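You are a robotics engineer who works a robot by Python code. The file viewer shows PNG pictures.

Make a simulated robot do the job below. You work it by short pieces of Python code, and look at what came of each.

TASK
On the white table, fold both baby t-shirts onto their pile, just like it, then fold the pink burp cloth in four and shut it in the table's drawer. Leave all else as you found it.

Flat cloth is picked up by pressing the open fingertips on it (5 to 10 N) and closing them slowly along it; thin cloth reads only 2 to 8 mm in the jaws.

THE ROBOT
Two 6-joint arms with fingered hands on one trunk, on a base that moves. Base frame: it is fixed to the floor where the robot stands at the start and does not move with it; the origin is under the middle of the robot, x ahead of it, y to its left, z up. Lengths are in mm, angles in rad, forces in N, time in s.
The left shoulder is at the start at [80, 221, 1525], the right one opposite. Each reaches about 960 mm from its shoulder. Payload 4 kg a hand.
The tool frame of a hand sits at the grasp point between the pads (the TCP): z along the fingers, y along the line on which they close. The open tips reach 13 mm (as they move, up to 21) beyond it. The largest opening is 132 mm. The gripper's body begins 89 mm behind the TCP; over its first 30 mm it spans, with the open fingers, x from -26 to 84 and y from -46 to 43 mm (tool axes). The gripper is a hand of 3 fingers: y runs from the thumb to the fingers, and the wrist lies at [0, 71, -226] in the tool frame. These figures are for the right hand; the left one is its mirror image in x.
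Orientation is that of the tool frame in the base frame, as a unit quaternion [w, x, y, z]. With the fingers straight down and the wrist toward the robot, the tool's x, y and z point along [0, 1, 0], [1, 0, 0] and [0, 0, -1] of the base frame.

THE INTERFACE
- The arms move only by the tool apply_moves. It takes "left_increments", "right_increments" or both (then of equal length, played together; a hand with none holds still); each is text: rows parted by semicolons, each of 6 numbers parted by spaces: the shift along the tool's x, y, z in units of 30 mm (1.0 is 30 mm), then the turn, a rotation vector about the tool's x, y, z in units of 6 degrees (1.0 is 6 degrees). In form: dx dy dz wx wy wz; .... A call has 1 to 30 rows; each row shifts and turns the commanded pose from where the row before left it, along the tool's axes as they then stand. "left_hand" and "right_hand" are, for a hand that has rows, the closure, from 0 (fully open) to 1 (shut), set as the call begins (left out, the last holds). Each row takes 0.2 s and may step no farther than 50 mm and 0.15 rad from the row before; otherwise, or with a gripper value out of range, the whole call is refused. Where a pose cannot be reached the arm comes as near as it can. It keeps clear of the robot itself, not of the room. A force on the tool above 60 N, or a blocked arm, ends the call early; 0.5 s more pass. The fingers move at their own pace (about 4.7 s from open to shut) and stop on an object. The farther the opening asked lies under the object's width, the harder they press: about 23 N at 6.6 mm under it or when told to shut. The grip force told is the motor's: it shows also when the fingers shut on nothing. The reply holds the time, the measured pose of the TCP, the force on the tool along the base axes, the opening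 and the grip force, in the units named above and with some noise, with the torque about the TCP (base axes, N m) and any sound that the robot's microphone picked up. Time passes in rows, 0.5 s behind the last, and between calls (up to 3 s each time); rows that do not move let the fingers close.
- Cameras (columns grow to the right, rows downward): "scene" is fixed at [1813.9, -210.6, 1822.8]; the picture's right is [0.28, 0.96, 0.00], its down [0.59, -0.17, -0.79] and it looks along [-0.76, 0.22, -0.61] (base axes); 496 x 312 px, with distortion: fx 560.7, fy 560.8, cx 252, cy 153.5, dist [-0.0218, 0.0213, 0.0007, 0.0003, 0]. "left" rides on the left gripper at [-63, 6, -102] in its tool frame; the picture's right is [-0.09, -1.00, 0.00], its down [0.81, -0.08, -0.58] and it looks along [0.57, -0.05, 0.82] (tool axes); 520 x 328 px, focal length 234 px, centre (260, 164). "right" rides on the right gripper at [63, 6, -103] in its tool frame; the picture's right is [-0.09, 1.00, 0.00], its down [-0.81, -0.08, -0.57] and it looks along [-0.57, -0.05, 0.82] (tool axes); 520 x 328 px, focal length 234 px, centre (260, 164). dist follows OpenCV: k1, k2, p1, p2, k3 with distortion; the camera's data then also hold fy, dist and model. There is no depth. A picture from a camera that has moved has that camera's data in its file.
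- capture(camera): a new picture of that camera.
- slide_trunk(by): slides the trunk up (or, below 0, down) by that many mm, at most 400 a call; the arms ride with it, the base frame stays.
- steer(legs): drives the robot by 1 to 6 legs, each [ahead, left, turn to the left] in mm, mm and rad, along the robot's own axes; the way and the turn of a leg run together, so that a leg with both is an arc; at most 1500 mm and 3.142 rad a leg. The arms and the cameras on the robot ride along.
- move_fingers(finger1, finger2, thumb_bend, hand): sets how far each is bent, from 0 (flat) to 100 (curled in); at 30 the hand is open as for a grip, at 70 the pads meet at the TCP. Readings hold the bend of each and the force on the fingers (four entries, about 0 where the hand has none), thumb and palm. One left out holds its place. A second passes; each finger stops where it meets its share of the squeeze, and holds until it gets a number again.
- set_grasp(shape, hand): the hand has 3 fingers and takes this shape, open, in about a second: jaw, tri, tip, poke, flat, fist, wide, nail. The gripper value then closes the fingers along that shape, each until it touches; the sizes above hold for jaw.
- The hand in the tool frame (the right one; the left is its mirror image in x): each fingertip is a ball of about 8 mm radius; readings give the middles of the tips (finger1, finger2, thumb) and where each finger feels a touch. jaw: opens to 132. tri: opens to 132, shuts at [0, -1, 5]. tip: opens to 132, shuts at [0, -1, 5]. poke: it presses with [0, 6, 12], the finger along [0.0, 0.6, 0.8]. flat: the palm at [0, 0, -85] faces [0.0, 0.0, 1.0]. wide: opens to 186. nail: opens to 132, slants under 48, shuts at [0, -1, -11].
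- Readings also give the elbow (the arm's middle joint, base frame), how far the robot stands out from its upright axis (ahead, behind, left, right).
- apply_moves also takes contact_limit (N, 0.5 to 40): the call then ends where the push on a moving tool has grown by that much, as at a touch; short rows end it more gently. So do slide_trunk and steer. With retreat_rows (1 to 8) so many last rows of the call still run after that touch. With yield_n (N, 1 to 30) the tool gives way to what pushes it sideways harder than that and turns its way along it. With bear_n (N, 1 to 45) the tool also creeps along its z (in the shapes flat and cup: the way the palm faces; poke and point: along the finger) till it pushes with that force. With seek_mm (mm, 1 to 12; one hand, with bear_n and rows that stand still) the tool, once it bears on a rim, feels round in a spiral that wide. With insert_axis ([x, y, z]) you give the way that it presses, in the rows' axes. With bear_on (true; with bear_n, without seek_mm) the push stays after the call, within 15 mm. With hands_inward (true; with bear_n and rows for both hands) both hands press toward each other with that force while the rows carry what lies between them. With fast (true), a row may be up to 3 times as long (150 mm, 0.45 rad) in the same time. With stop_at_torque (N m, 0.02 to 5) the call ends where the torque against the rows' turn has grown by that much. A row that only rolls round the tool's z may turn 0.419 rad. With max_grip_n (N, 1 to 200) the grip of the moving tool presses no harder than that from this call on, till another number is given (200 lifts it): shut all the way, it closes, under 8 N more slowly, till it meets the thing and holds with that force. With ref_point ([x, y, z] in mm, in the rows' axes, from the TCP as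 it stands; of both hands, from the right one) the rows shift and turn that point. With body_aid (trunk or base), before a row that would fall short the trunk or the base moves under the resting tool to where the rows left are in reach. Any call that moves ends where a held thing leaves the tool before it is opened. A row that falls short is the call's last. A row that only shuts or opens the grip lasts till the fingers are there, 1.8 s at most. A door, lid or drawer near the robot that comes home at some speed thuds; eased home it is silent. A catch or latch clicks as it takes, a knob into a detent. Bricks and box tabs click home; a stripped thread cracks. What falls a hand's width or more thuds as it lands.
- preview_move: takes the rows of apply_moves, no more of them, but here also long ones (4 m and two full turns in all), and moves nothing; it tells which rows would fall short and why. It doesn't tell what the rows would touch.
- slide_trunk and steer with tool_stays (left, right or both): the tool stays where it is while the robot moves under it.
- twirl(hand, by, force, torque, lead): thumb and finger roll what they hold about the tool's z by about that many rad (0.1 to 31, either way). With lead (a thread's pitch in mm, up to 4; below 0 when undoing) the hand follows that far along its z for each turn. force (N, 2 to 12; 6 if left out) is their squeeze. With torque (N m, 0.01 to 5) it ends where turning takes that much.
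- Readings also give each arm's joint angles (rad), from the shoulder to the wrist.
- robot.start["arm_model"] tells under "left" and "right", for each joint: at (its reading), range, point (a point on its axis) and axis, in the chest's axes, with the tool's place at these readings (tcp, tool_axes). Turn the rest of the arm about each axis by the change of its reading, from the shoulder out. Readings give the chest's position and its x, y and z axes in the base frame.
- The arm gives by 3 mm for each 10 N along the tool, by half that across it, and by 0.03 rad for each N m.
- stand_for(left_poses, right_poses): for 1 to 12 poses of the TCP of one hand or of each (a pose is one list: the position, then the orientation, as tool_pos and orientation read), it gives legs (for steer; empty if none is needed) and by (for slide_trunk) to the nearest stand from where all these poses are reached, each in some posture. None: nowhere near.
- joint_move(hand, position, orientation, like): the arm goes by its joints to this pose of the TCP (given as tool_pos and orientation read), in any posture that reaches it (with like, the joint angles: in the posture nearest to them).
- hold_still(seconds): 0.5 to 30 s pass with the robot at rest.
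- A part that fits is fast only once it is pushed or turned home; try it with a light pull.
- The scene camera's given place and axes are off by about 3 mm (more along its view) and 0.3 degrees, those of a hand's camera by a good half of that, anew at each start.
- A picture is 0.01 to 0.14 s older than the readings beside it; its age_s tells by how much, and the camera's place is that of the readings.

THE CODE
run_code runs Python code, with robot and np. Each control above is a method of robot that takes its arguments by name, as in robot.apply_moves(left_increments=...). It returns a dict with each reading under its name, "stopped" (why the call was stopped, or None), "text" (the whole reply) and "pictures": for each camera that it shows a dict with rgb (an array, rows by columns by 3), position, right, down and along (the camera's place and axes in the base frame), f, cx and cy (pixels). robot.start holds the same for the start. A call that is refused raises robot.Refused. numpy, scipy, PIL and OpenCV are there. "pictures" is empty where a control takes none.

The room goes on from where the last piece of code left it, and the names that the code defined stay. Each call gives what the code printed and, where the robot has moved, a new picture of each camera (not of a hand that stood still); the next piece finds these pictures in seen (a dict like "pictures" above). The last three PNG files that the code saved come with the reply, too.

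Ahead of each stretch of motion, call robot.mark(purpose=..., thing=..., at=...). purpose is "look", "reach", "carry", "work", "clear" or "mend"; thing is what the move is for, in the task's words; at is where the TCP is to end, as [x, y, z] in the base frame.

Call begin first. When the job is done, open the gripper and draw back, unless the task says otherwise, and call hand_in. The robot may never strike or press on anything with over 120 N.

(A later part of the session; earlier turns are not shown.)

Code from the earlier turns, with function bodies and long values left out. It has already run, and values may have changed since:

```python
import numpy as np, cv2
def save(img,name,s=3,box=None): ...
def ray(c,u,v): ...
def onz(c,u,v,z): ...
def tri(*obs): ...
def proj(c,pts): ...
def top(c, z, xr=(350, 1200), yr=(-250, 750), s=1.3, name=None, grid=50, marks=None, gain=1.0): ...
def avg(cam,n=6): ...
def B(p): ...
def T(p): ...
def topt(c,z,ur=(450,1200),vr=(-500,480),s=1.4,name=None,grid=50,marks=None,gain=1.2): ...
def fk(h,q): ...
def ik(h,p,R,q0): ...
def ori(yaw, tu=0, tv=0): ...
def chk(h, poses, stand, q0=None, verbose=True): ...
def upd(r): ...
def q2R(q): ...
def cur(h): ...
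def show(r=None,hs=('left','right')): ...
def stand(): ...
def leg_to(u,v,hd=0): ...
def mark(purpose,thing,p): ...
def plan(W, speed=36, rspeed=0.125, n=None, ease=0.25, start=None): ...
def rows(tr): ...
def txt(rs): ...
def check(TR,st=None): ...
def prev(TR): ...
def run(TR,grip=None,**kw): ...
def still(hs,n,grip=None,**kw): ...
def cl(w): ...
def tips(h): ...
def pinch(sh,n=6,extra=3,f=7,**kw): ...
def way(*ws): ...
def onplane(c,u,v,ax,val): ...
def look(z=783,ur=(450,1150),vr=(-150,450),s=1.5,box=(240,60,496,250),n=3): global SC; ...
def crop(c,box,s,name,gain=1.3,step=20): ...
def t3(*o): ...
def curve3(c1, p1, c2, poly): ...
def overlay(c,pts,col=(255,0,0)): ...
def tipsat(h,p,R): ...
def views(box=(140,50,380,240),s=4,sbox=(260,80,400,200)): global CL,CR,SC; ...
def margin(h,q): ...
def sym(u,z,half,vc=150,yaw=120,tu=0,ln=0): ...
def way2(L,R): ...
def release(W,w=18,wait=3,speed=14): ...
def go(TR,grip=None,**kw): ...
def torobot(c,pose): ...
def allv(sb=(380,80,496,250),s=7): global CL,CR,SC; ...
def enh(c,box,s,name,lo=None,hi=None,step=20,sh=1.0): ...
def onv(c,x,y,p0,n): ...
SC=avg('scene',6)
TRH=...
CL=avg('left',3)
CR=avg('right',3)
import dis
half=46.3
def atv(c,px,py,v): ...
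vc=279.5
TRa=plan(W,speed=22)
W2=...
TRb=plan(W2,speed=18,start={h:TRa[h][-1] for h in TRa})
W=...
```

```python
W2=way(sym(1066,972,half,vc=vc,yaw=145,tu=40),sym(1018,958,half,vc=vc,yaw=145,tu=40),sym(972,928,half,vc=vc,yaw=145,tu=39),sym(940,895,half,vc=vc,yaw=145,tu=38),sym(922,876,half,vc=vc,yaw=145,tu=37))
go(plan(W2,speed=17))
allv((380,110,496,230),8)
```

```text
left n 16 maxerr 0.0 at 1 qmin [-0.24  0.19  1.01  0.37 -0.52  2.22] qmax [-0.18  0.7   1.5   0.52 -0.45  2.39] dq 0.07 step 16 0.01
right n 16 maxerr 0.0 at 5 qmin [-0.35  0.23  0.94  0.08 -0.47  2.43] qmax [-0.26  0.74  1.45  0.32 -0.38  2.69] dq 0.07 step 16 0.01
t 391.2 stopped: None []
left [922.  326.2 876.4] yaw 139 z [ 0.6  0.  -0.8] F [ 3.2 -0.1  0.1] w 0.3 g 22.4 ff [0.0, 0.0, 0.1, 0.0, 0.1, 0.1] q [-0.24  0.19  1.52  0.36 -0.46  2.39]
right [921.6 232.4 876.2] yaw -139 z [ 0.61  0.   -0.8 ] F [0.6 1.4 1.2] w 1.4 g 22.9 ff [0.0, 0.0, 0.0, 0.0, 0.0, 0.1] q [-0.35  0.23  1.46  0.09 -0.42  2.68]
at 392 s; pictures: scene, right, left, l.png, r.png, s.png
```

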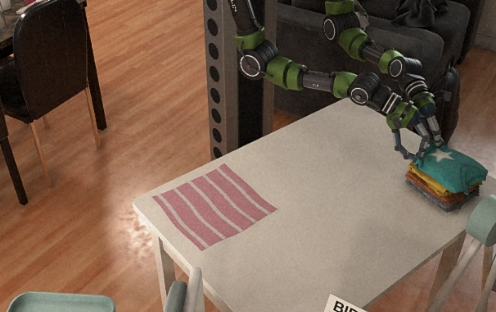

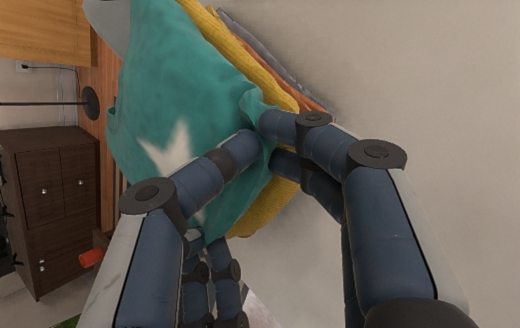

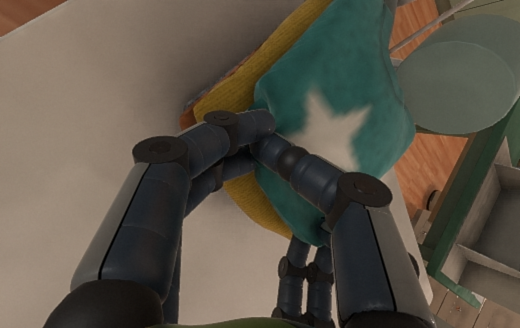

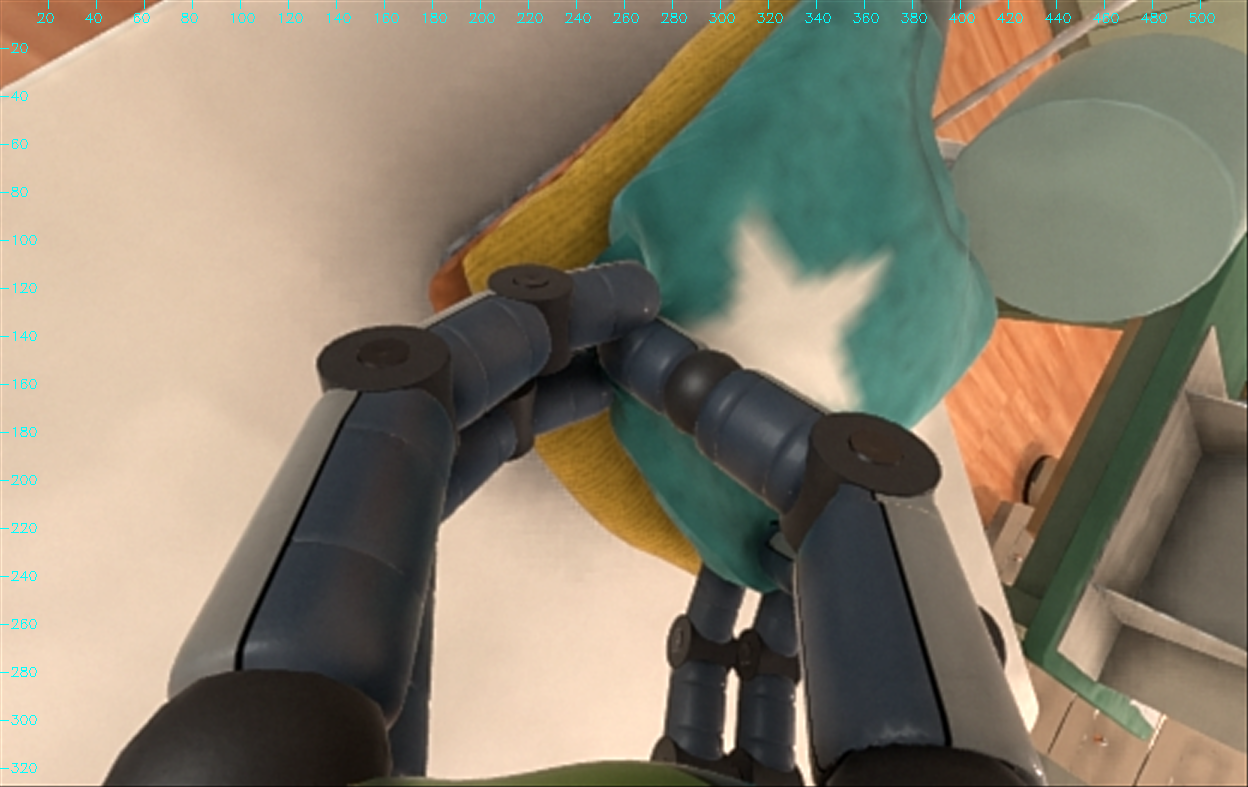

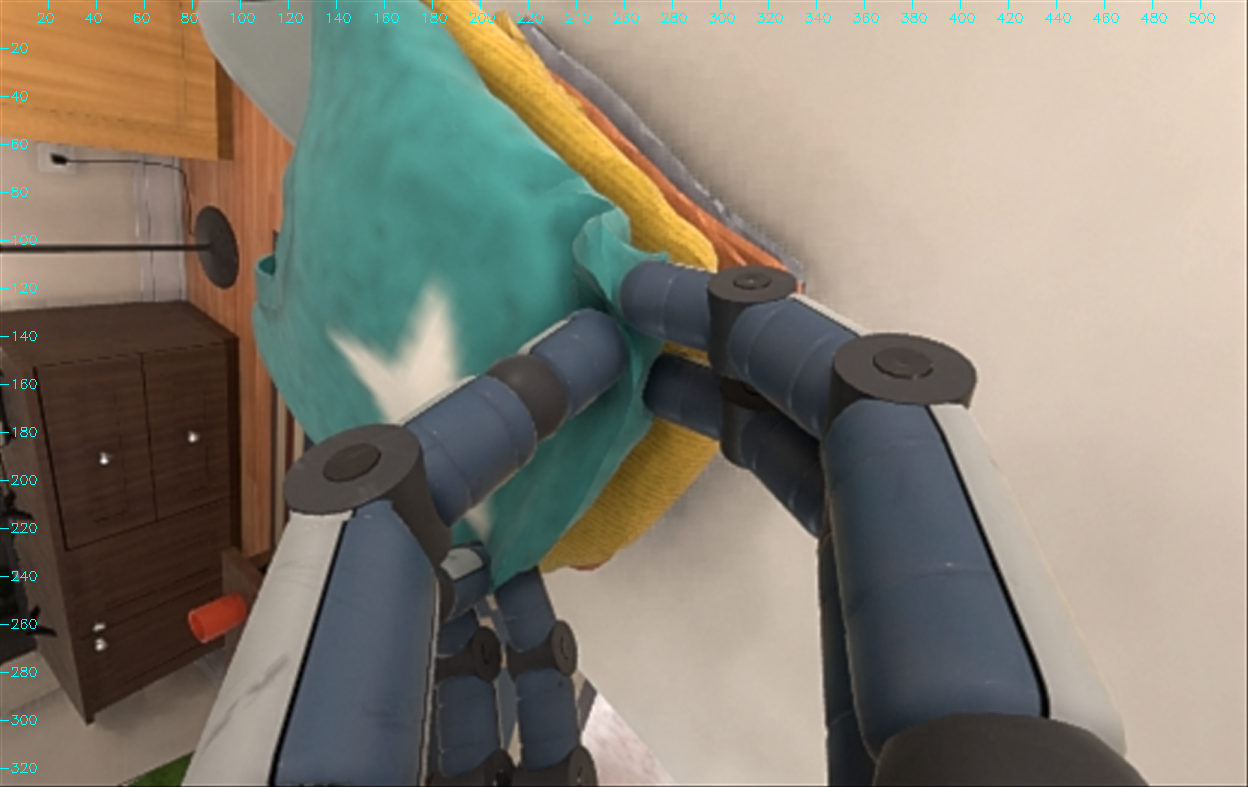

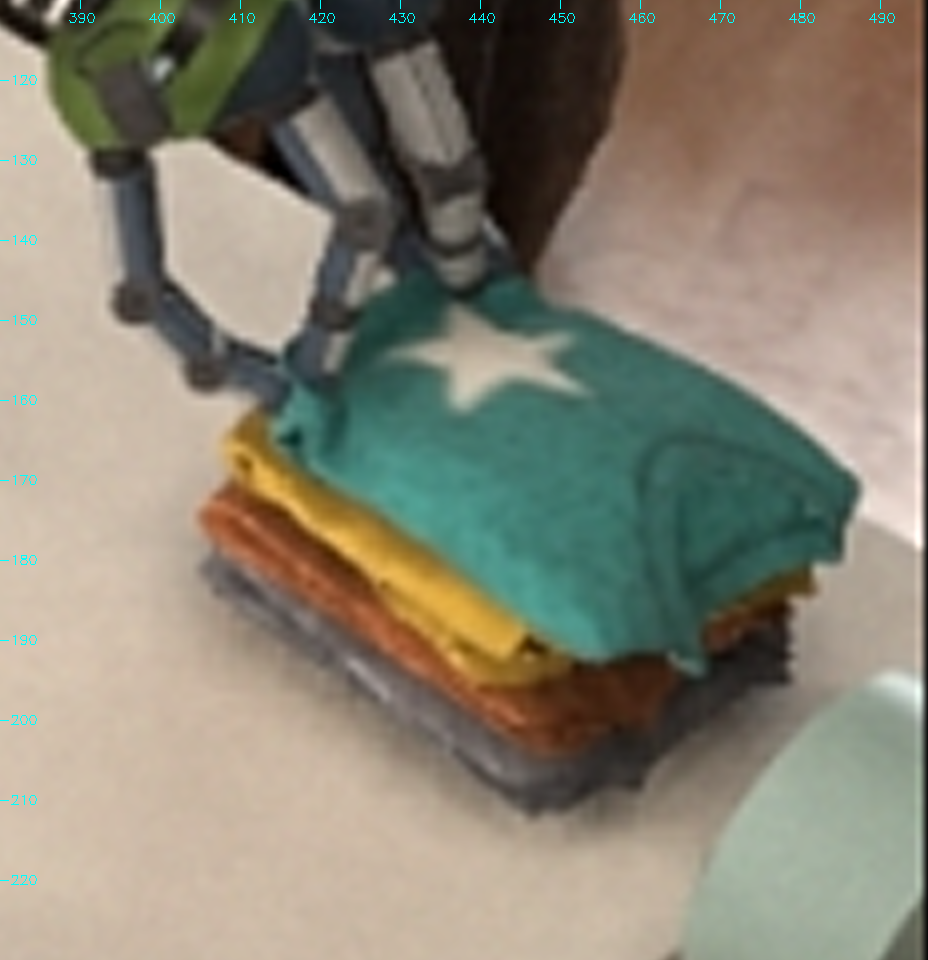

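```python
print('L neck',t3((CR,110,106),(SC,485,180)))
for z in (840,850,860): print(z,np.round(T(onz(SC,485,180,z))),np.round(T(onz(SC,468,194,z))),np.round(T(onz(SC,453,192,z))),np.round(T(onz(SC,487.5,171,z))))
print('star tip',t3((CL,371,105),(CR,137,139),(SC,453,159)))
print('star L',t3((CL,312,83),(SC,452,151.5)),'star R',t3((CR,181,116),(SC,437.5,161.5)))
print('yellow corner R',t3((CR,298,107),(SC,408,165)))
print('orange corner R',t3((CR,330,113),(SC,405,174)))
print('orange corner L', np.round(T(onz(CL,180,122,812))),'yellow corner L', np.round(T(onz(CL,193,110,835))))
```

```text
L neck (array([1086.,  323.,  849.]), [4.1, 4.1])
840 [1083.  328.  840.] [1087.  242.  840.] [1058.  218.  840.] [1065.  367.  840.]
850 [1088.  315.  850.] [1093.  231.  850.] [1063.  207.  850.] [1070.  354.  850.]
860 [1093.  303.  860.] [1098.  219.  860.] [1069.  196.  860.] [1075.  341.  860.]
star tip (array([1000.,  292.,  880.]), [3.7, 1.4, 4.6])
star L (array([971., 329., 870.]), [3.2, 3.2]) star R (array([975., 252., 876.]), [1.5, 1.5])
yellow corner R (array([921., 206., 853.]), [4.8, 4.8])
orange corner R (array([914., 207., 815.]), [2.4, 2.4])
orange corner L [909. 348. 812.] yellow corner L [916. 354. 835.]
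at 392 s; pictures: none, as the robot has not moved
```

```python
go(plan(way(sym(913,869,half,vc=276.5,yaw=145,tu=36)),speed=6))
mark('clear','teal t-shirt',(845,325,965))
release(way(sym(897,884,half+1,vc=276.5,yaw=145,tu=36),sym(872,918,half+2,vc=276.5,yaw=145,tu=35),sym(845,965,half+3,vc=276.5,yaw=145,tu=33)),w=26)
allv((380,110,496,230),8)
```

```text
left n 3 maxerr 0.0 at 2 qmin [-0.25  0.18  1.51  0.35 -0.47  2.39] qmax [-0.24  0.19  1.51  0.37 -0.46  2.42] dq 0.01 step 5 0.01
right n 3 maxerr 0.0 at 1 qmin [-0.35  0.21  1.45  0.08 -0.43  2.68] qmax [-0.35  0.23  1.47  0.09 -0.41  2.69] dq 0.01 step 5 0.01
t 396.6 stopped: None []
left [912.9 322.6 868.9] yaw 139 z [ 0.59 -0.   -0.81] F [2.5 0.6 0.2] w 0.7 g 23.0 ff [0.1, 0.0, 0.0, 0.1, 0.0, 0.1] q [-0.25  0.18  1.52  0.35 -0.47  2.42]
right [912.7 230.6 869.5] yaw -139 z [ 0.59 -0.01 -0.81] F [0.8 1.2 0.7] w 1.4 g 23.2 ff [0.0, 0.1, 0.0, 0.1, 0.0, 0.0] q [-0.35  0.22  1.48  0.08 -0.44  2.69]
left n 14 maxerr 0.0 at 4 qmin [-0.28  0.07  1.51  0.18 -0.84  2.41] qmax [-0.25  0.18  1.96  0.35 -0.47  2.63] dq 0.05 step 13 0.01
right n 14 maxerr 0.0 at 4 qmin [-0.4   0.11  1.47 -0.   -0.82  2.7 ] qmax [-0.35  0.21  1.91  0.07 -0.43  2.8 ] dq 0.05 step 13 0.01
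t 400.7 stopped: None []
left [844.6 326.  964.8] yaw 141 z [ 0.54 -0.   -0.84] F [2.3 0.9 0.1] w 27.3 g 0.0 ff [0.0, 0.0, 0.1, 0.0, 0.1, 0.1] q [-0.28  0.08  1.96  0.17 -0.84  2.64]
right [845.2 226.2 965. ] yaw -140 z [ 0.55  0.   -0.84] F [-0.1  0.1  0.5] w 27.3 g 0.1 ff [0.0, 0.1, 0.1, 0.0, 0.0, 0.0] q [-0.39  0.12  1.91  0.01 -0.82  2.79]
at 401 s; pictures: scene, right, left, l.png, r.png, s.png
```

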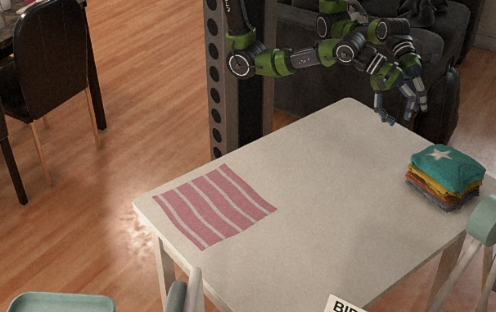

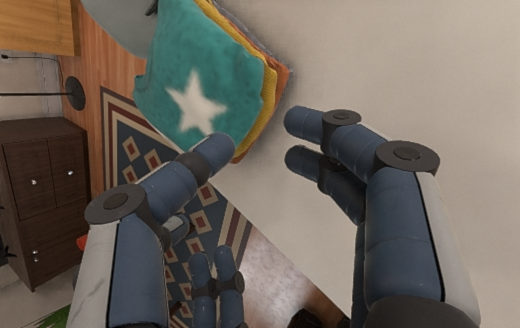

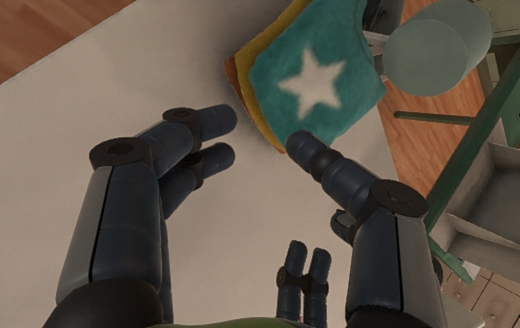

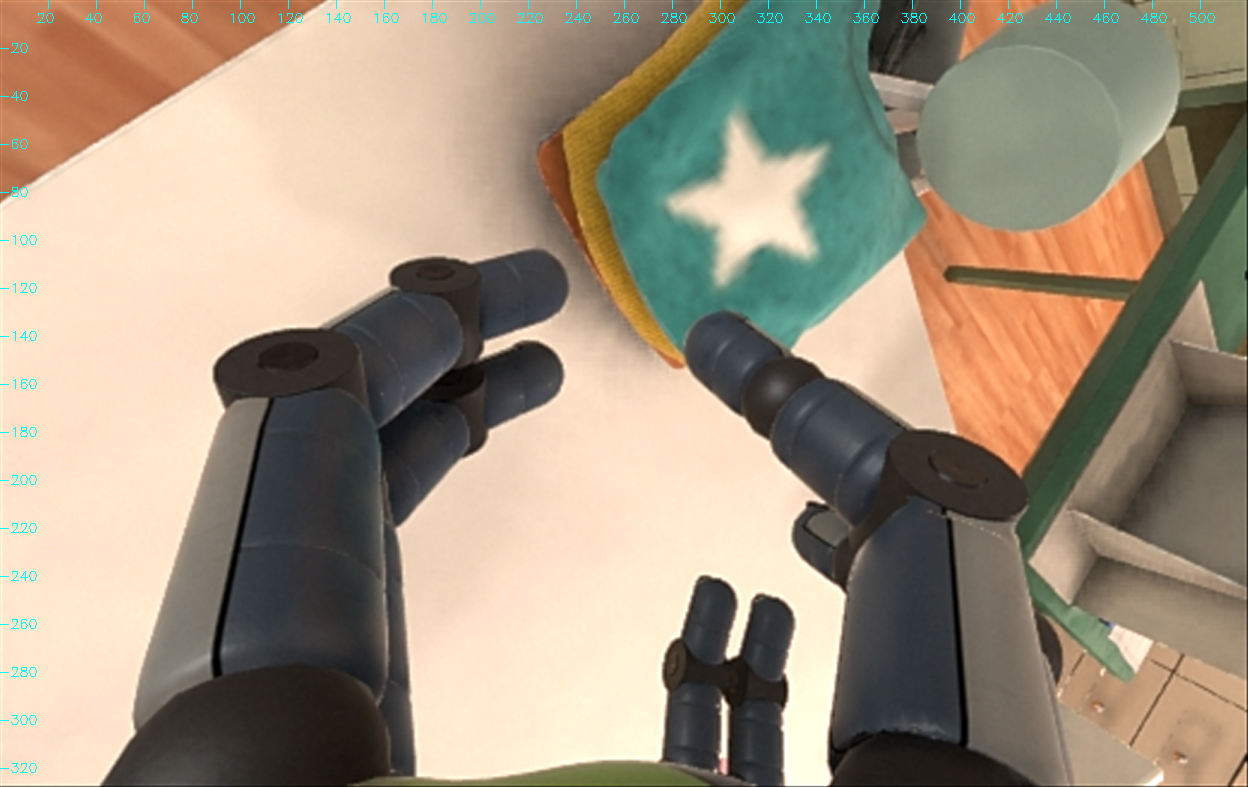

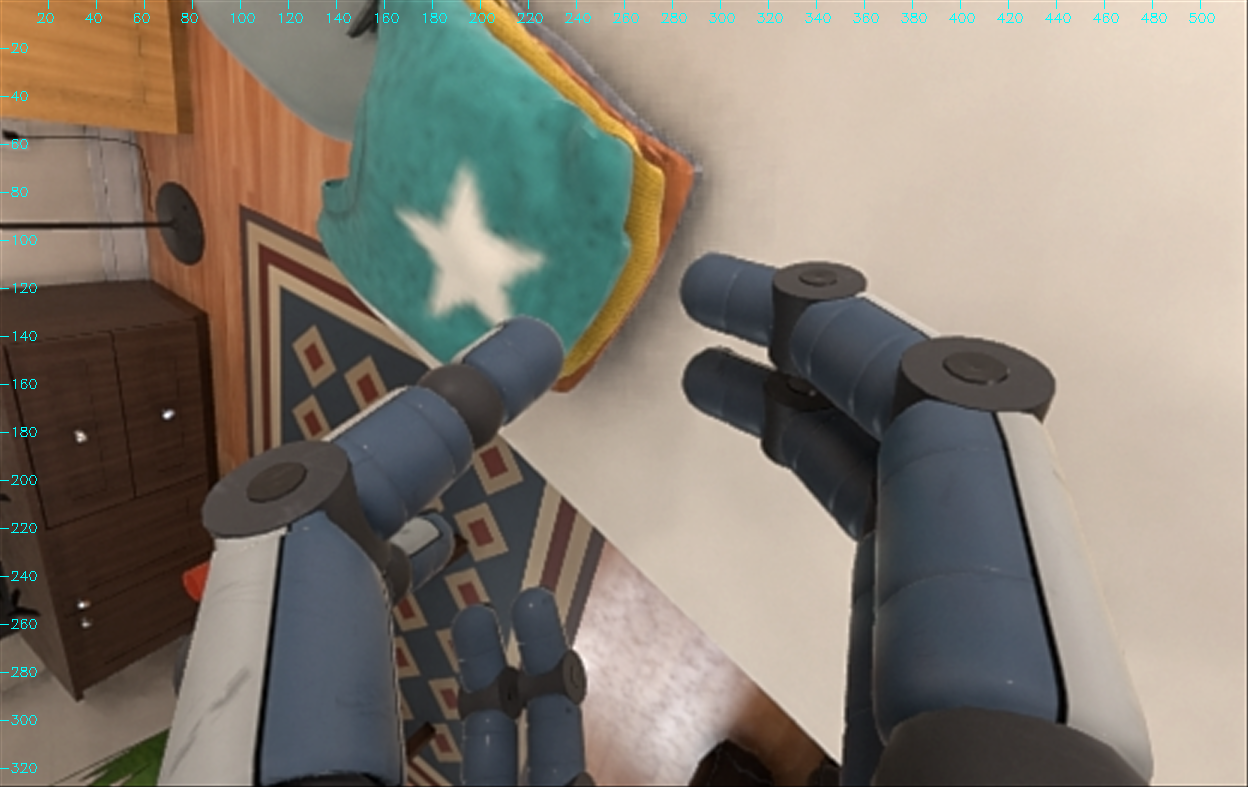

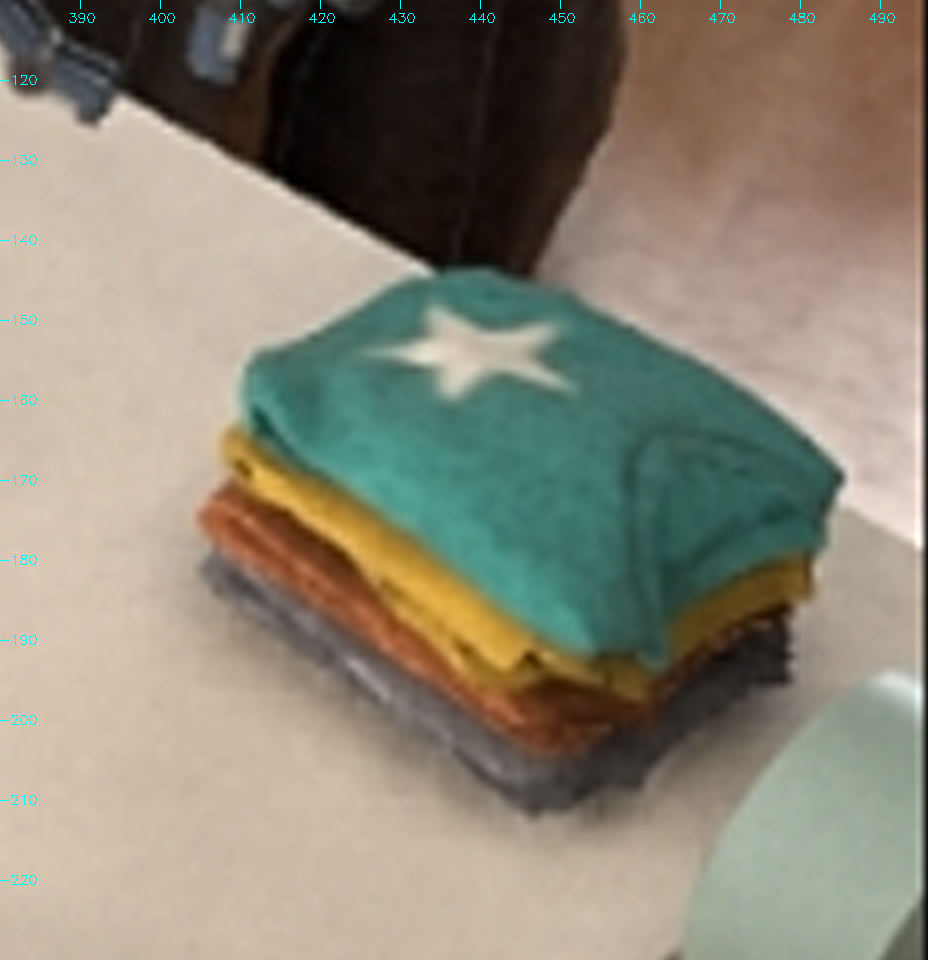

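```python
SC=avg('scene',6)
topt(SC,783,(470,820),(-440,-90),3,'t.png')
print(stand())
for h in ('left','right'): print(h,[ (np.round(p).tolist(), np.round(R[:,2],2).tolist()) for p,R in TRH[h][::2]])
dis.dis(check)
```

```text
angles')
                BINARY_OP                0 (+)
                BINARY_SUBSCR
                LOAD_CONST               3 (False)
                CALL                     5
                STORE_FAST_LOAD_FAST    85 (o, o)
                GET_ITER
                LOAD_FAST_AND_CLEAR      6 (x)
                SWAP                     2
        L3:     BUILD_LIST               0
                SWAP                     2
                GET_ITER
        L4:     FOR_ITER                 7 (to L5)
                STORE_FAST_LOAD_FAST   102 (x, x)
                LOAD_CONST               4 (1)
                BINARY_SUBSCR
                LIST_APPEND              2
                JUMP_BACKWARD            9 (to L4)
        L5:     END_FOR
                POP_TOP
        L6:     STORE_FAST               7 (e)
                STORE_FAST               6 (x)
                LOAD_GLOBAL              8 (np)
                LOAD_ATTR               11 (array + NULL|self)
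                LOAD_FAST                5 (o)
                GET_ITER
                LOAD_FAST_AND_CLEAR      6 (x)
                SWAP                     2
        L7:     BUILD_LIST               0
                SWAP                     2
                GET_ITER
        L8:     FOR_ITER                 7 (to L9)
                STORE_FAST_LOAD_FAST   102 (x, x)
                LOAD_CONST               5 (0)
                BINARY_SUBSCR
                LIST_APPEND              2
                JUMP_BACKWARD            9 (to L8)
        L9:     END_FOR
                POP_TOP
       L10:     SWAP                     2
                STORE_FAST               6 (x)
                CALL                     1
                LOAD_CONST               0 (None)
                LOAD_CONST               0 (None)
                BUILD_SLICE              2
                LOAD_GLOBAL             12 (IDX)
                BUILD_TUPLE              2
                BINARY_SUBSCR
                STORE_FAST               8 (Q)

  29            LOAD_GLOBAL              8 (np)
                LOAD_ATTR               11 (array + NULL|self)
                LOAD_GLOBAL             15 (rows + NULL)
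                LOAD_FAST                4 (tr)
                CALL                     1
                CALL                     1
                STORE_FAST               9 (rs)

  30            LOAD_GLOBAL             17 (print + NULL)
                LOAD_FAST                3 (h)
                LOAD_CONST               6 ('n')
                LOAD_GLOBAL             19 (len + NULL)
                LOAD_FAST                4 (tr)
                CALL                     1
                LOAD_CONST               4 (1)
                BINARY_OP               10 (-)
                LOAD_CONST               7 ('maxerr %.1f at %d')
                LOAD_GLOBAL             21 (max + NULL)
                LOAD_FAST                7 (e)
                CALL                     1
                LOAD_GLOBAL              8 (np)
                LOAD_ATTR               23 (argmax + NULL|self)
                LOAD_FAST                7 (e)
                CALL                     1
                BUILD_TUPLE              2
                BINARY_OP                6 (%)
                LOAD_CONST               8 ('qmin')
                LOAD_FAST                8 (Q)
                LOAD_ATTR               25 (min + NULL|self)
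                LOAD_CONST               5 (0)
                CALL                     1
                LOAD_ATTR               27 (round + NULL|self)
                LOAD_CONST               9 (2)
                CALL                     1
                LOAD_CONST              10 ('qmax')
                LOAD_FAST                8 (Q)
                LOAD_ATTR               21 (max + NULL|self)
                LOAD_CONST               5 (0)
                CALL                     1
                LOAD_ATTR               27 (round + NULL|self)
                LOAD_CONST               9 (2)
                CALL                     1
                LOAD_CONST              11 ('dq %.2f')
                LOAD_GLOBAL              8 (np)
                LOAD_ATTR               29 (abs + NULL|self)
                LOAD_GLOBAL              8 (np)
                LOAD_ATTR               31 (diff + NULL|self)
                LOAD_FAST                8 (Q)
                LOAD_CONST               5 (0)
                LOAD_CONST              12 (('axis',))
                CALL_KW                  2
                CALL                     1
                LOAD_ATTR               21 (max + NULL|self)
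                CALL                     0
                BINARY_OP                6 (%)
                LOAD_CONST              13 ('step %.0f %.2f')
                LOAD_GLOBAL              8 (np)
                LOAD_ATTR               32 (linalg)
                LOAD_ATTR               35 (norm + NULL|self)
                LOAD_FAST                9 (rs)
                LOAD_CONST               0 (None)
                LOAD_CONST               0 (None)
                BUILD_SLICE              2
                LOAD_CONST               0 (None)
                LOAD_CONST              14 (3)
                BUILD_SLICE              2
                BUILD_TUPLE              2
                BINARY_SUBSCR
                LOAD_CONST               4 (1)
                LOAD_CONST              12 (('axis',))
                CALL_KW                  2
                LOAD_ATTR               21 (max + NULL|self)
                CALL                     0
                LOAD_CONST              15 (30)
                BINARY_OP                5 (*)
                LOAD_GLOBAL              8 (np)
                LOAD_ATTR               37 (radians + NULL|self)
                LOAD_GLOBAL              8 (np)
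                LOAD_ATTR               32 (linalg)
                LOAD_ATTR               35 (norm + NULL|self)
                LOAD_FAST                9 (rs)
                LOAD_CONST               0 (None)
                LOAD_CONST               0 (None)
                BUILD_SLICE              2
                LOAD_CONST              14 (3)
                LOAD_CONST               0 (None)
                BUILD_SLICE              2
                BUILD_TUPLE              2
                BINARY_SUBSCR
                LOAD_CONST               4 (1)
                LOAD_CONST              12 (('axis',))
                CALL_KW                  2
                LOAD_ATTR               21 (max + NULL|self)
                CALL                     0
                LOAD_CONST              16 (6)
                BINARY_OP                5 (*)
                CALL                     1
                BUILD_TUPLE              2
                BINARY_OP                6 (%)
                CALL                    10
                POP_TOP

  31            LOAD_FAST                2 (ok)
                LOAD_GLOBAL             21 (max + NULL)
                LOAD_FAST                7 (e)
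                CALL                     1
                LOAD_CONST               9 (2)
                COMPARE_OP               2 (<)
                BINARY_OP               14 (&=)
                STORE_FAST               2 (ok)
                EXTENDED_ARG             1
                JUMP_BACKWARD          461 (to L2)

  27   L11:     END_FOR
                POP_TOP

  32            LOAD_FAST                2 (ok)
                RETURN_VALUE

  --   L12:     SWAP                     2
                POP_TOP

  28            SWAP                     2
                STORE_FAST               6 (x)
                RERAISE                  0

  --   L13:     SWAP                     2
                POP_TOP

  28            SWAP                     2
                STORE_FAST               6 (x)
                RERAISE                  0
ExceptionTable:
  L3 to L6 -> L12 [3]
  L7 to L10 -> L13 [5]
at 401 s; pictures: t.png
```

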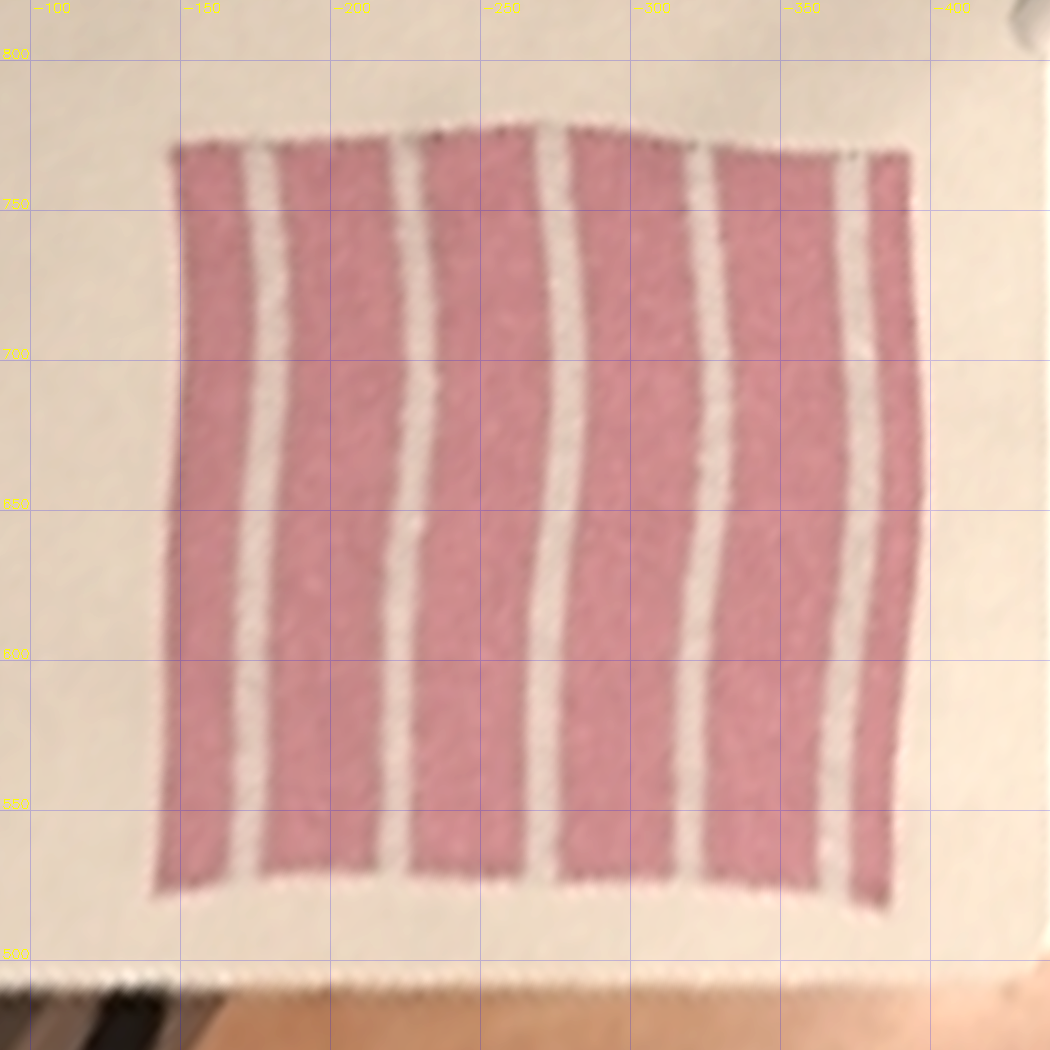

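```python
s0=stand(); print(s0)
for h in ('left',): print(h,[ (np.round(p).tolist(), np.round(R[:,2],2).tolist()) for p,R in TRH[h][::2]])
def shifted(st):
    return {h:(cur(h)[0]+np.array([st[0]-s0[0],st[1]-s0[1],st[2]-s0[2]]),cur(h)[1]) for h in ('left','right')}
def sidefold(uL,uR,v0L,v0R,v1L,v1R,z0=799,hmax=88,tv=-32):
    prof=[(0.02,12,0),(0.12,42,0.1),(0.30,74,0.3),(0.52,hmax,0.55),(0.74,68,0.8),(0.92,30,0.95),(1,9,1)]
    L=[([uL,v0L+(v1L-v0L)*a,z0+b*hmax/88 if b<hmax else z0+hmax],ori(90,0,tv*c)) for a,b,c in prof]
    R=[([uR,v0R+(v1R-v0R)*a,z0+b*hmax/88 if b<hmax else z0+hmax],ori(-90,0,tv*c)) for a,b,c in prof]
    return way2(L,R)
for st in [(205,-240,1375,0),(190,-230,1375,0),(160,-230,1375,0)]:
    print(st)
    Wa=way2([([720,-235,950],ori(120,18)),([580,-340,905],ori(96,4)),([538,-372,850],ori(90)),([538,-372,799],ori(90))],
            [([820,-340,950],ori(-122,18)),([770,-372,905],ori(-98,4)),([752,-378,850],ori(-90)),([752,-378,799],ori(-90))])
    Ta=plan(Wa,start=shifted(st))
    Tb=plan(sidefold(538,752,-372,-378,-160,-165),speed=22,start={h:Ta[h][-1] for h in Ta})
    check({h:Ta[h]+Tb[h][1:] for h in Ta},st)
```

```text
(np.float64(216.01261292213022), np.float64(247.90629491514315), 1374.9, np.float64(0.5329033642590952))
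left [([864.0, 185.0, 796.0], [-0.07, 0.0, -1.0]), ([860.0, 185.0, 812.0], [-0.03, 0.0, -1.0]), ([850.0, 185.0, 836.0], [0.03, 0.0, -1.0]), ([827.0, 184.0, 868.0], [0.11, 0.0, -0.99]), ([794.0, 182.0, 893.0], [0.18, 0.0, -0.98]), ([755.0, 179.0, 911.0], [0.23, 0.0, -0.97]), ([713.0, 177.0, 917.0], [0.28, 0.0, -0.96]), ([673.0, 174.0, 905.0], [0.31, 0.0, -0.95]), ([635.0, 172.0, 885.0], [0.35, 0.0, -0.94]), ([604.0, 171.0, 861.0], [0.37, 0.0, -0.93]), ([585.0, 170.0, 840.0], [0.37, -0.0, -0.93]), ([576.0, 169.0, 827.0], [0.37, 0.0, -0.93])]
(205, -240, 1375, 0)
left n 32 maxerr 0.0 at 24 qmin [-0.85 -0.36  1.77  0.17 -1.71  1.5 ] qmax [ 0.16  0.07  2.18  1.25 -0.84  2.64] dq 0.12 step 39 0.12
right n 32 maxerr 0.0 at 3 qmin [-0.66  0.12  0.93  0.   -1.76  1.68] qmax [-0.03  0.6   1.92  0.71 -0.81  2.8 ] dq 0.13 step 27 0.11
(190, -230, 1375, 0)
left n 32 maxerr 0.0 at 27 qmin [-0.84 -0.32  1.72  0.17 -1.67  1.52] qmax [ 0.11  0.08  2.14  1.25 -0.84  2.64] dq 0.11 step 39 0.12
right n 32 maxerr 0.0 at 28 qmin [-0.63  0.12  0.88  0.   -1.77  1.65] qmax [-0.01  0.63  1.92  0.71 -0.81  2.8 ] dq 0.12 step 27 0.11
(160, -230, 1375, 0)
left n 32 maxerr 0.0 at 26 qmin [-0.78 -0.24  1.65  0.17 -1.66  1.54] qmax [ 0.1   0.15  2.07  1.25 -0.84  2.64] dq 0.10 step 39 0.12
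right n 32 maxerr 0.0 at 3 qmin [-0.6   0.12  0.67  0.   -1.74  1.62] qmax [-0.01  0.74  1.9   0.71 -0.81  2.8 ] dq 0.12 step 27 0.11
at 401 s; pictures: none, as the robot has not moved
```

```python
mark('reach','pink burp cloth',(538,-372,799))
r=upd(robot.steer(legs=[leg_to(200,-235)])); print(r['stopped'],stand())
Wa=way2([([720,-235,950],ori(120,18)),([585,-338,905],ori(97,4)),([540,-370,845],ori(90))],
        [([815,-340,950],ori(-122,18)),([770,-370,905],ori(-98,4)),([750,-376,845],ori(-90))])
Ta=plan(Wa); print(prev(Ta))
go(Ta,grip=cl(26))
allv((130,130,300,270),7)
```

```text
None (np.float64(203.40549090802813), np.float64(-237.736526996724), 1374.9, np.float64(0.30372024620676574))
every row is in reach
left fingertips at the last pose, as now bent (base frame): [[645.0, -112.0, 839.0], [622.0, -121.0, 839.0], [650.0, -157.0, 840.0]]
right fingertips at the last pose, as now bent (base frame): [[857.0, -76.0, 839.0], [835.0, -85.0, 839.0], [829.0, -41.0, 840.0]]
None
left n 14 maxerr 0.0 at 3 qmin [-0.84  0.01  1.87  0.17 -1.45  2.43] qmax [-0.27  0.06  2.1   0.46 -0.84  2.64] dq 0.11 step 37 0.12
right n 14 maxerr 0.0 at 2 qmin [-0.4   0.11  1.61 -0.01 -1.76  1.76] qmax [-0.02  0.24  1.94  0.71 -0.82  2.81] dq 0.13 step 22 0.12
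t 407.8 stopped: None []
left [ 540.5 -371.   843.7] yaw 90 z [-0.  0. -1.] F [-0.2 -1.1  0.4] w 26.6 g 0.0 ff [0.0, 0.0, 0.1, 0.0, 0.0, 0.0] q [-0.84  0.02  1.86  0.46 -1.35  2.42]
right [ 750.8 -377.2  843.9] yaw -90 z [-0.  0. -1.] F [-0.4  0.6  0.1] w 27.3 g 0.2 ff [0.0, 0.0, 0.1, 0.0, 0.1, 0.0] q [-0.02  0.24  1.59  0.71 -1.75  1.75]
at 408 s; pictures: scene, right, left, l.png, r.png, s.png
```

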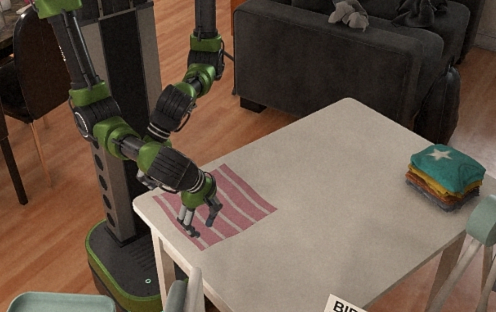

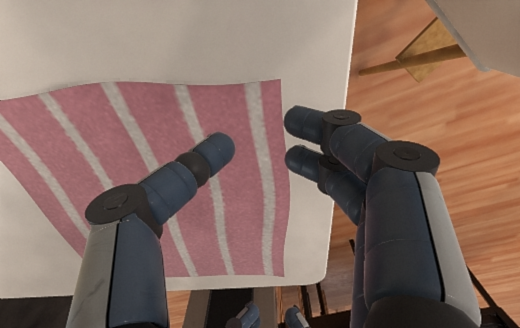

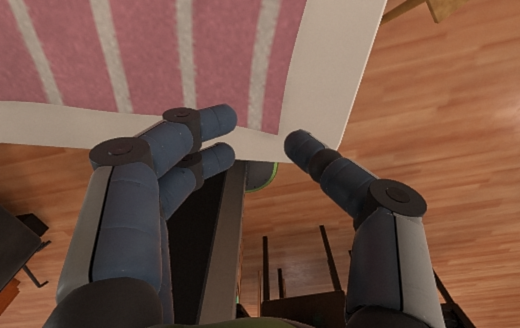

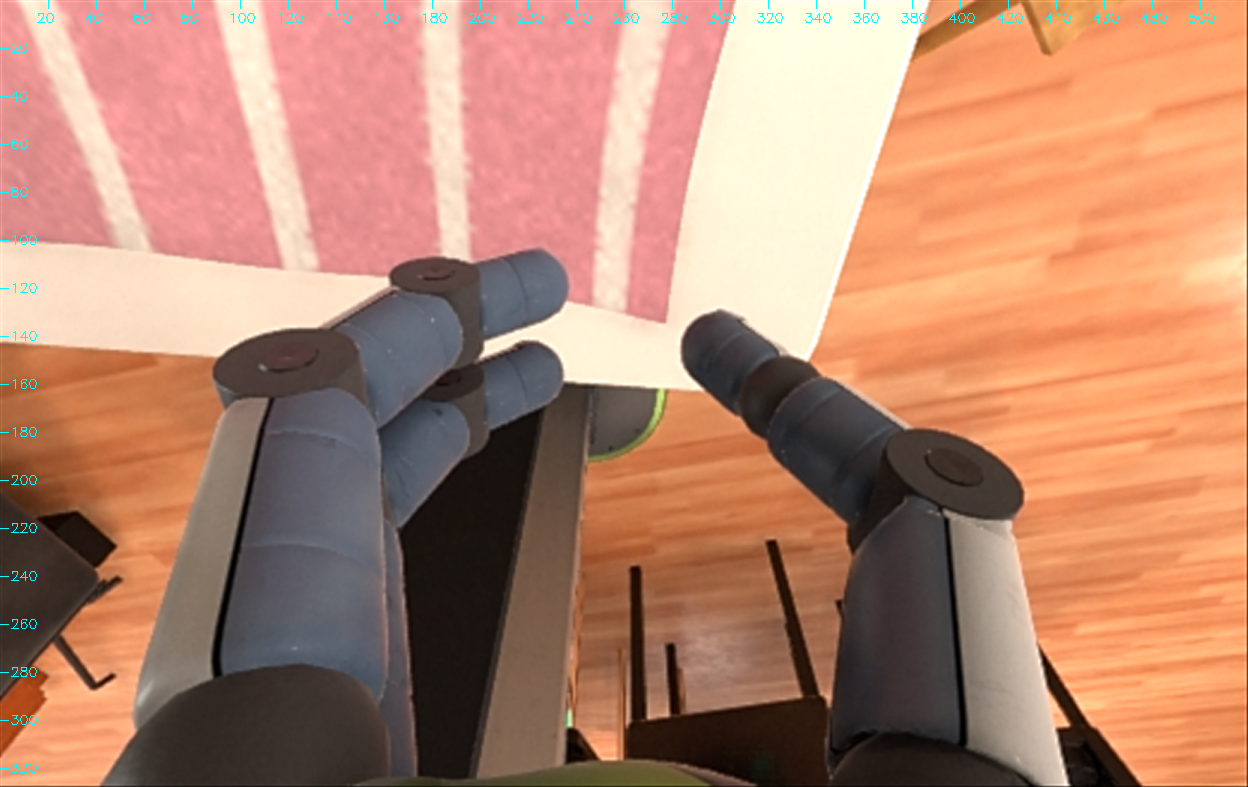

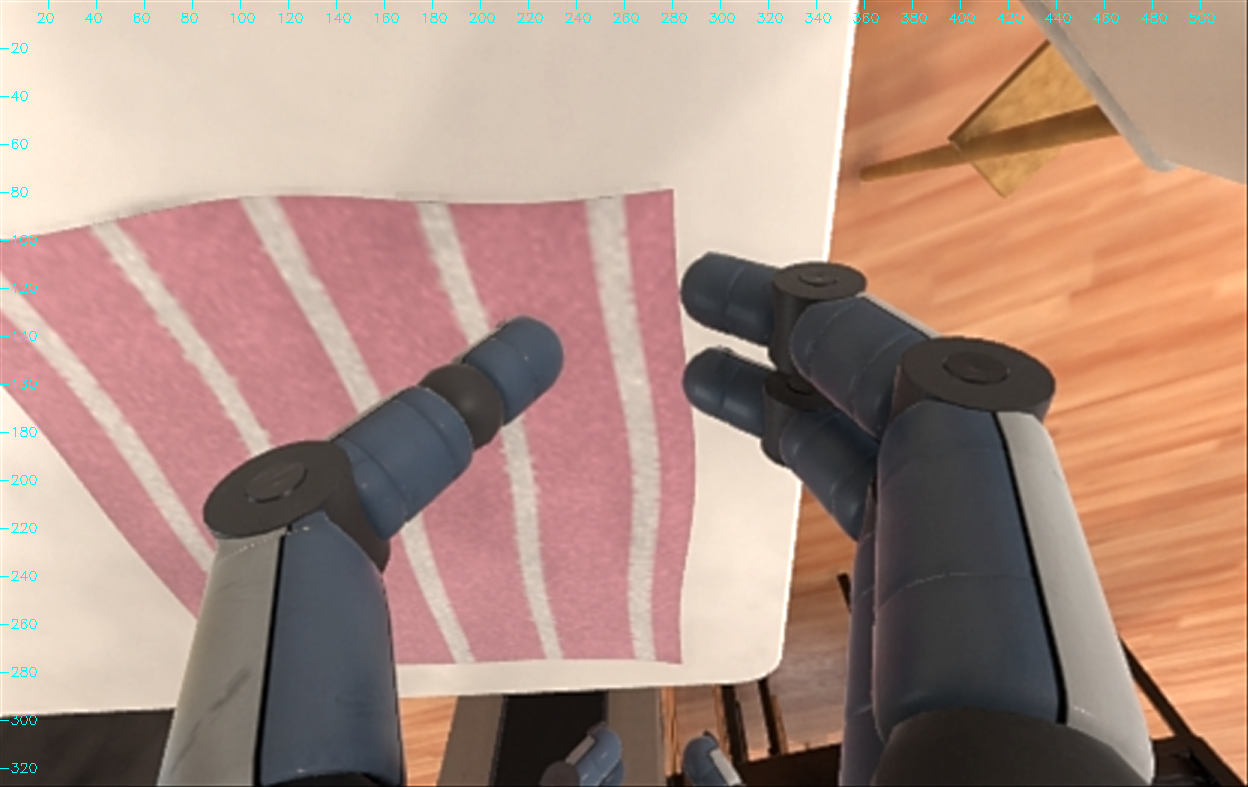

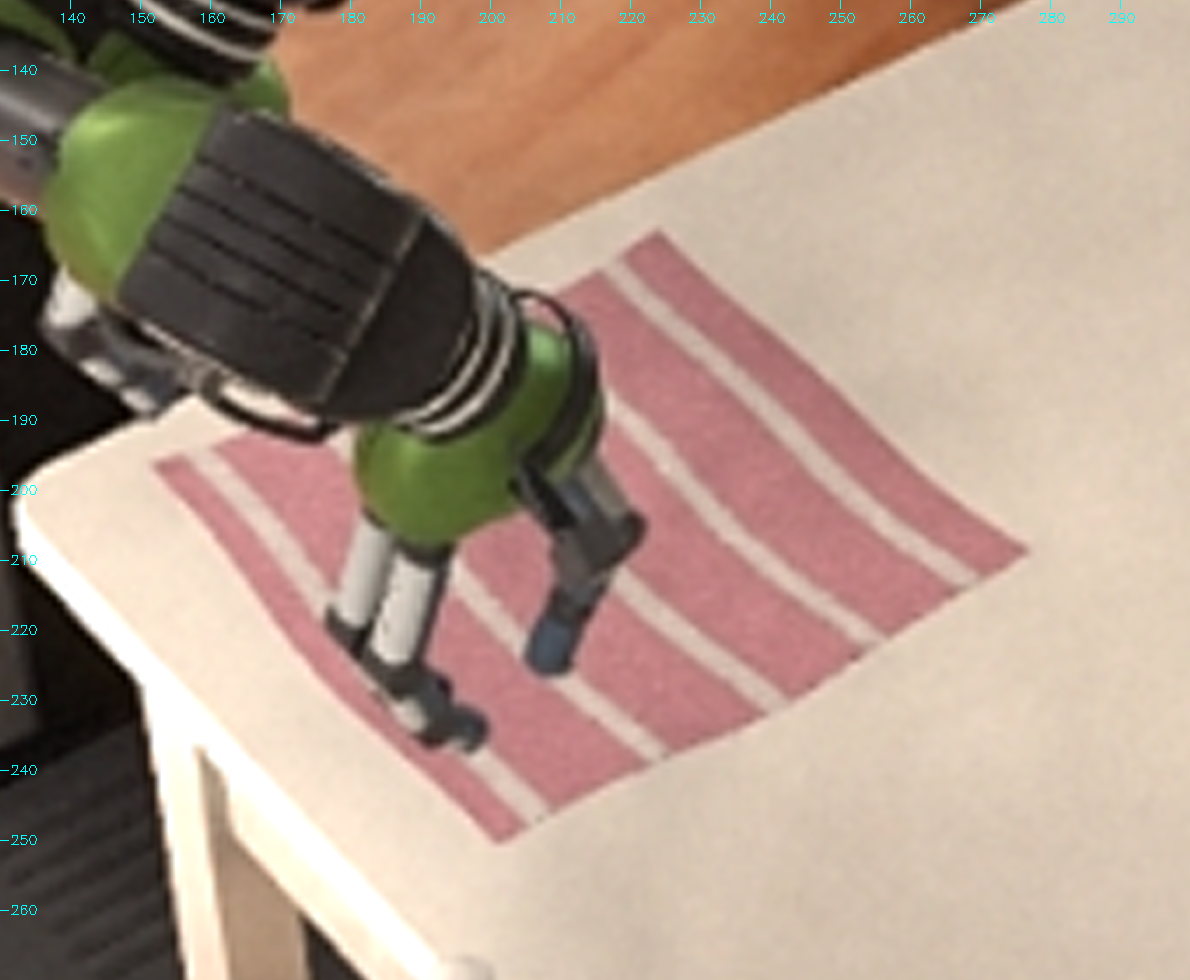

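```python
print('near R',t3((CL,277,134),(CR,284,276)),t3((CL,277,134),(SC,151.5,196.5)))
print('far R',t3((CR,280,78.5),(SC,201,250.5)))
for z in (783,786):
  print([np.round(T(onz(CL,*p,z)),1).tolist() for p in [(277,134),(281,105),(287,75),(240,126),(170,115)]])
  print([np.round(T(onz(CR,*p,z)),1).tolist() for p in [(280,78.5),(281,100),(284,130),(240,83),(180,83)]])
print(np.round(tips('left')),np.round(tips('right')))
print(np.round(T(onz(SC,277,208.5,784))),np.round(T(onz(SC,224,163,784))),np.round(T(onz(SC,151.5,196.5,784))),np.round(T(onz(SC,201,250.5,784))))
```

```text
near R (array([ 518., -387.,  781.]), [0.0, 0.0]) (array([ 519., -387.,  783.]), [0.1, 0.1])
far R (array([ 768., -392.,  782.]), [0.0, 0.0])
[[518.4, -387.0, 783.0], [542.1, -386.7, 783.0], [563.3, -387.7, 783.0], [522.7, -357.8, 783.0], [526.8, -305.5, 783.0]]
[[768.3, -392.3, 783.0], [753.2, -392.4, 783.0], [729.3, -393.8, 783.0], [767.7, -364.9, 783.0], [771.4, -324.0, 783.0]]
[[520.0, -386.6, 786.0], [543.3, -386.3, 786.0], [564.1, -387.3, 786.0], [524.1, -357.9, 786.0], [528.2, -306.6, 786.0]]
[[769.1, -392.2, 786.0], [754.4, -392.2, 786.0], [730.8, -393.6, 786.0], [768.6, -365.3, 786.0], [772.2, -325.1, 786.0]]
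[[ 553. -350.  838.]
 [ 529. -350.  839.]
 [ 540. -393.  839.]] [[ 763. -398.  839.]
 [ 739. -398.  839.]
 [ 751. -355.  841.]]
[ 772. -147.  784.] [ 524. -143.  784.] [ 519. -387.  784.] [ 770. -393.  784.]
at 408 s; pictures: none, as the robot has not moved
```

```python
W=way2([([539,-367,820],ori(90)),([539,-366.5,798.5],ori(90))],[([751,-373,820],ori(-90,0,1.5)),([751,-373,798.5],ori(-90,0,1.5))])
go(plan(W,speed=14))
still(['left','right'],3,bear_n=7)
print(np.round(tips('left'),1),np.round(tips('right'),1))
allv((130,130,300,270),7)
```

```text
left n 5 maxerr 0.0 at 1 qmin [-0.84 -0.02  1.77  0.46 -1.35  2.37] qmax [-0.84  0.01  1.87  0.48 -1.23  2.43] dq 0.03 step 11 0.00
right n 5 maxerr 0.0 at 0 qmin [-0.02  0.22  1.48  0.72 -1.75  1.67] qmax [-0.02  0.23  1.6   0.73 -1.65  1.76] dq 0.03 step 11 0.01
t 409.5 stopped: None []
left [ 539.8 -366.5  798.7] yaw 90 z [-0.  0. -1.] F [ 0.2 -0.5  0. ] w 26.6 g 0.1 ff [0.0, 0.0, 0.0, 0.1, 0.0, 0.0] q [-0.83 -0.    1.76  0.48 -1.24  2.36]
right [ 750.8 -372.9  798.6] yaw -90 z [ 0.    0.02 -1.  ] F [0.2 0.3 0.7] w 27.3 g 0.1 ff [0.1, 0.0, 0.1, 0.0, 0.0, 0.1] q [-0.02  0.23  1.47  0.72 -1.65  1.67]
t 410.8 stopped: None []
left [ 539.5 -366.7  794.7] yaw 90 z [ 0.  0. -1.] F [-0.   0.7 10.3] w 26.9 g 0.1 ff [0.0, 0.1, 0.0, 0.0, 1.4, 0.1] q [-0.83 -0.    1.74  0.48 -1.23  2.35]
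right [ 750.8 -372.8  794.9] yaw -90 z [ 0.    0.02 -1.  ] F [-0.5 -0.8  8. ] w 26.9 g 0.0 ff [0.1, 0.0, 0.0, 0.1, 0.0, 0.1] q [-0.02  0.23  1.45  0.72 -1.64  1.66]
[[ 552.  -346.1  789.3]
 [ 528.  -345.4  789.7]
 [ 539.5 -388.8  790.2]] [[ 762.8 -394.   789.4]
 [ 739.  -393.7  789.3]
 [ 751.2 -350.1  792.3]]
at 411 s; pictures: scene, right, left, l.png, r.png, s.png
```

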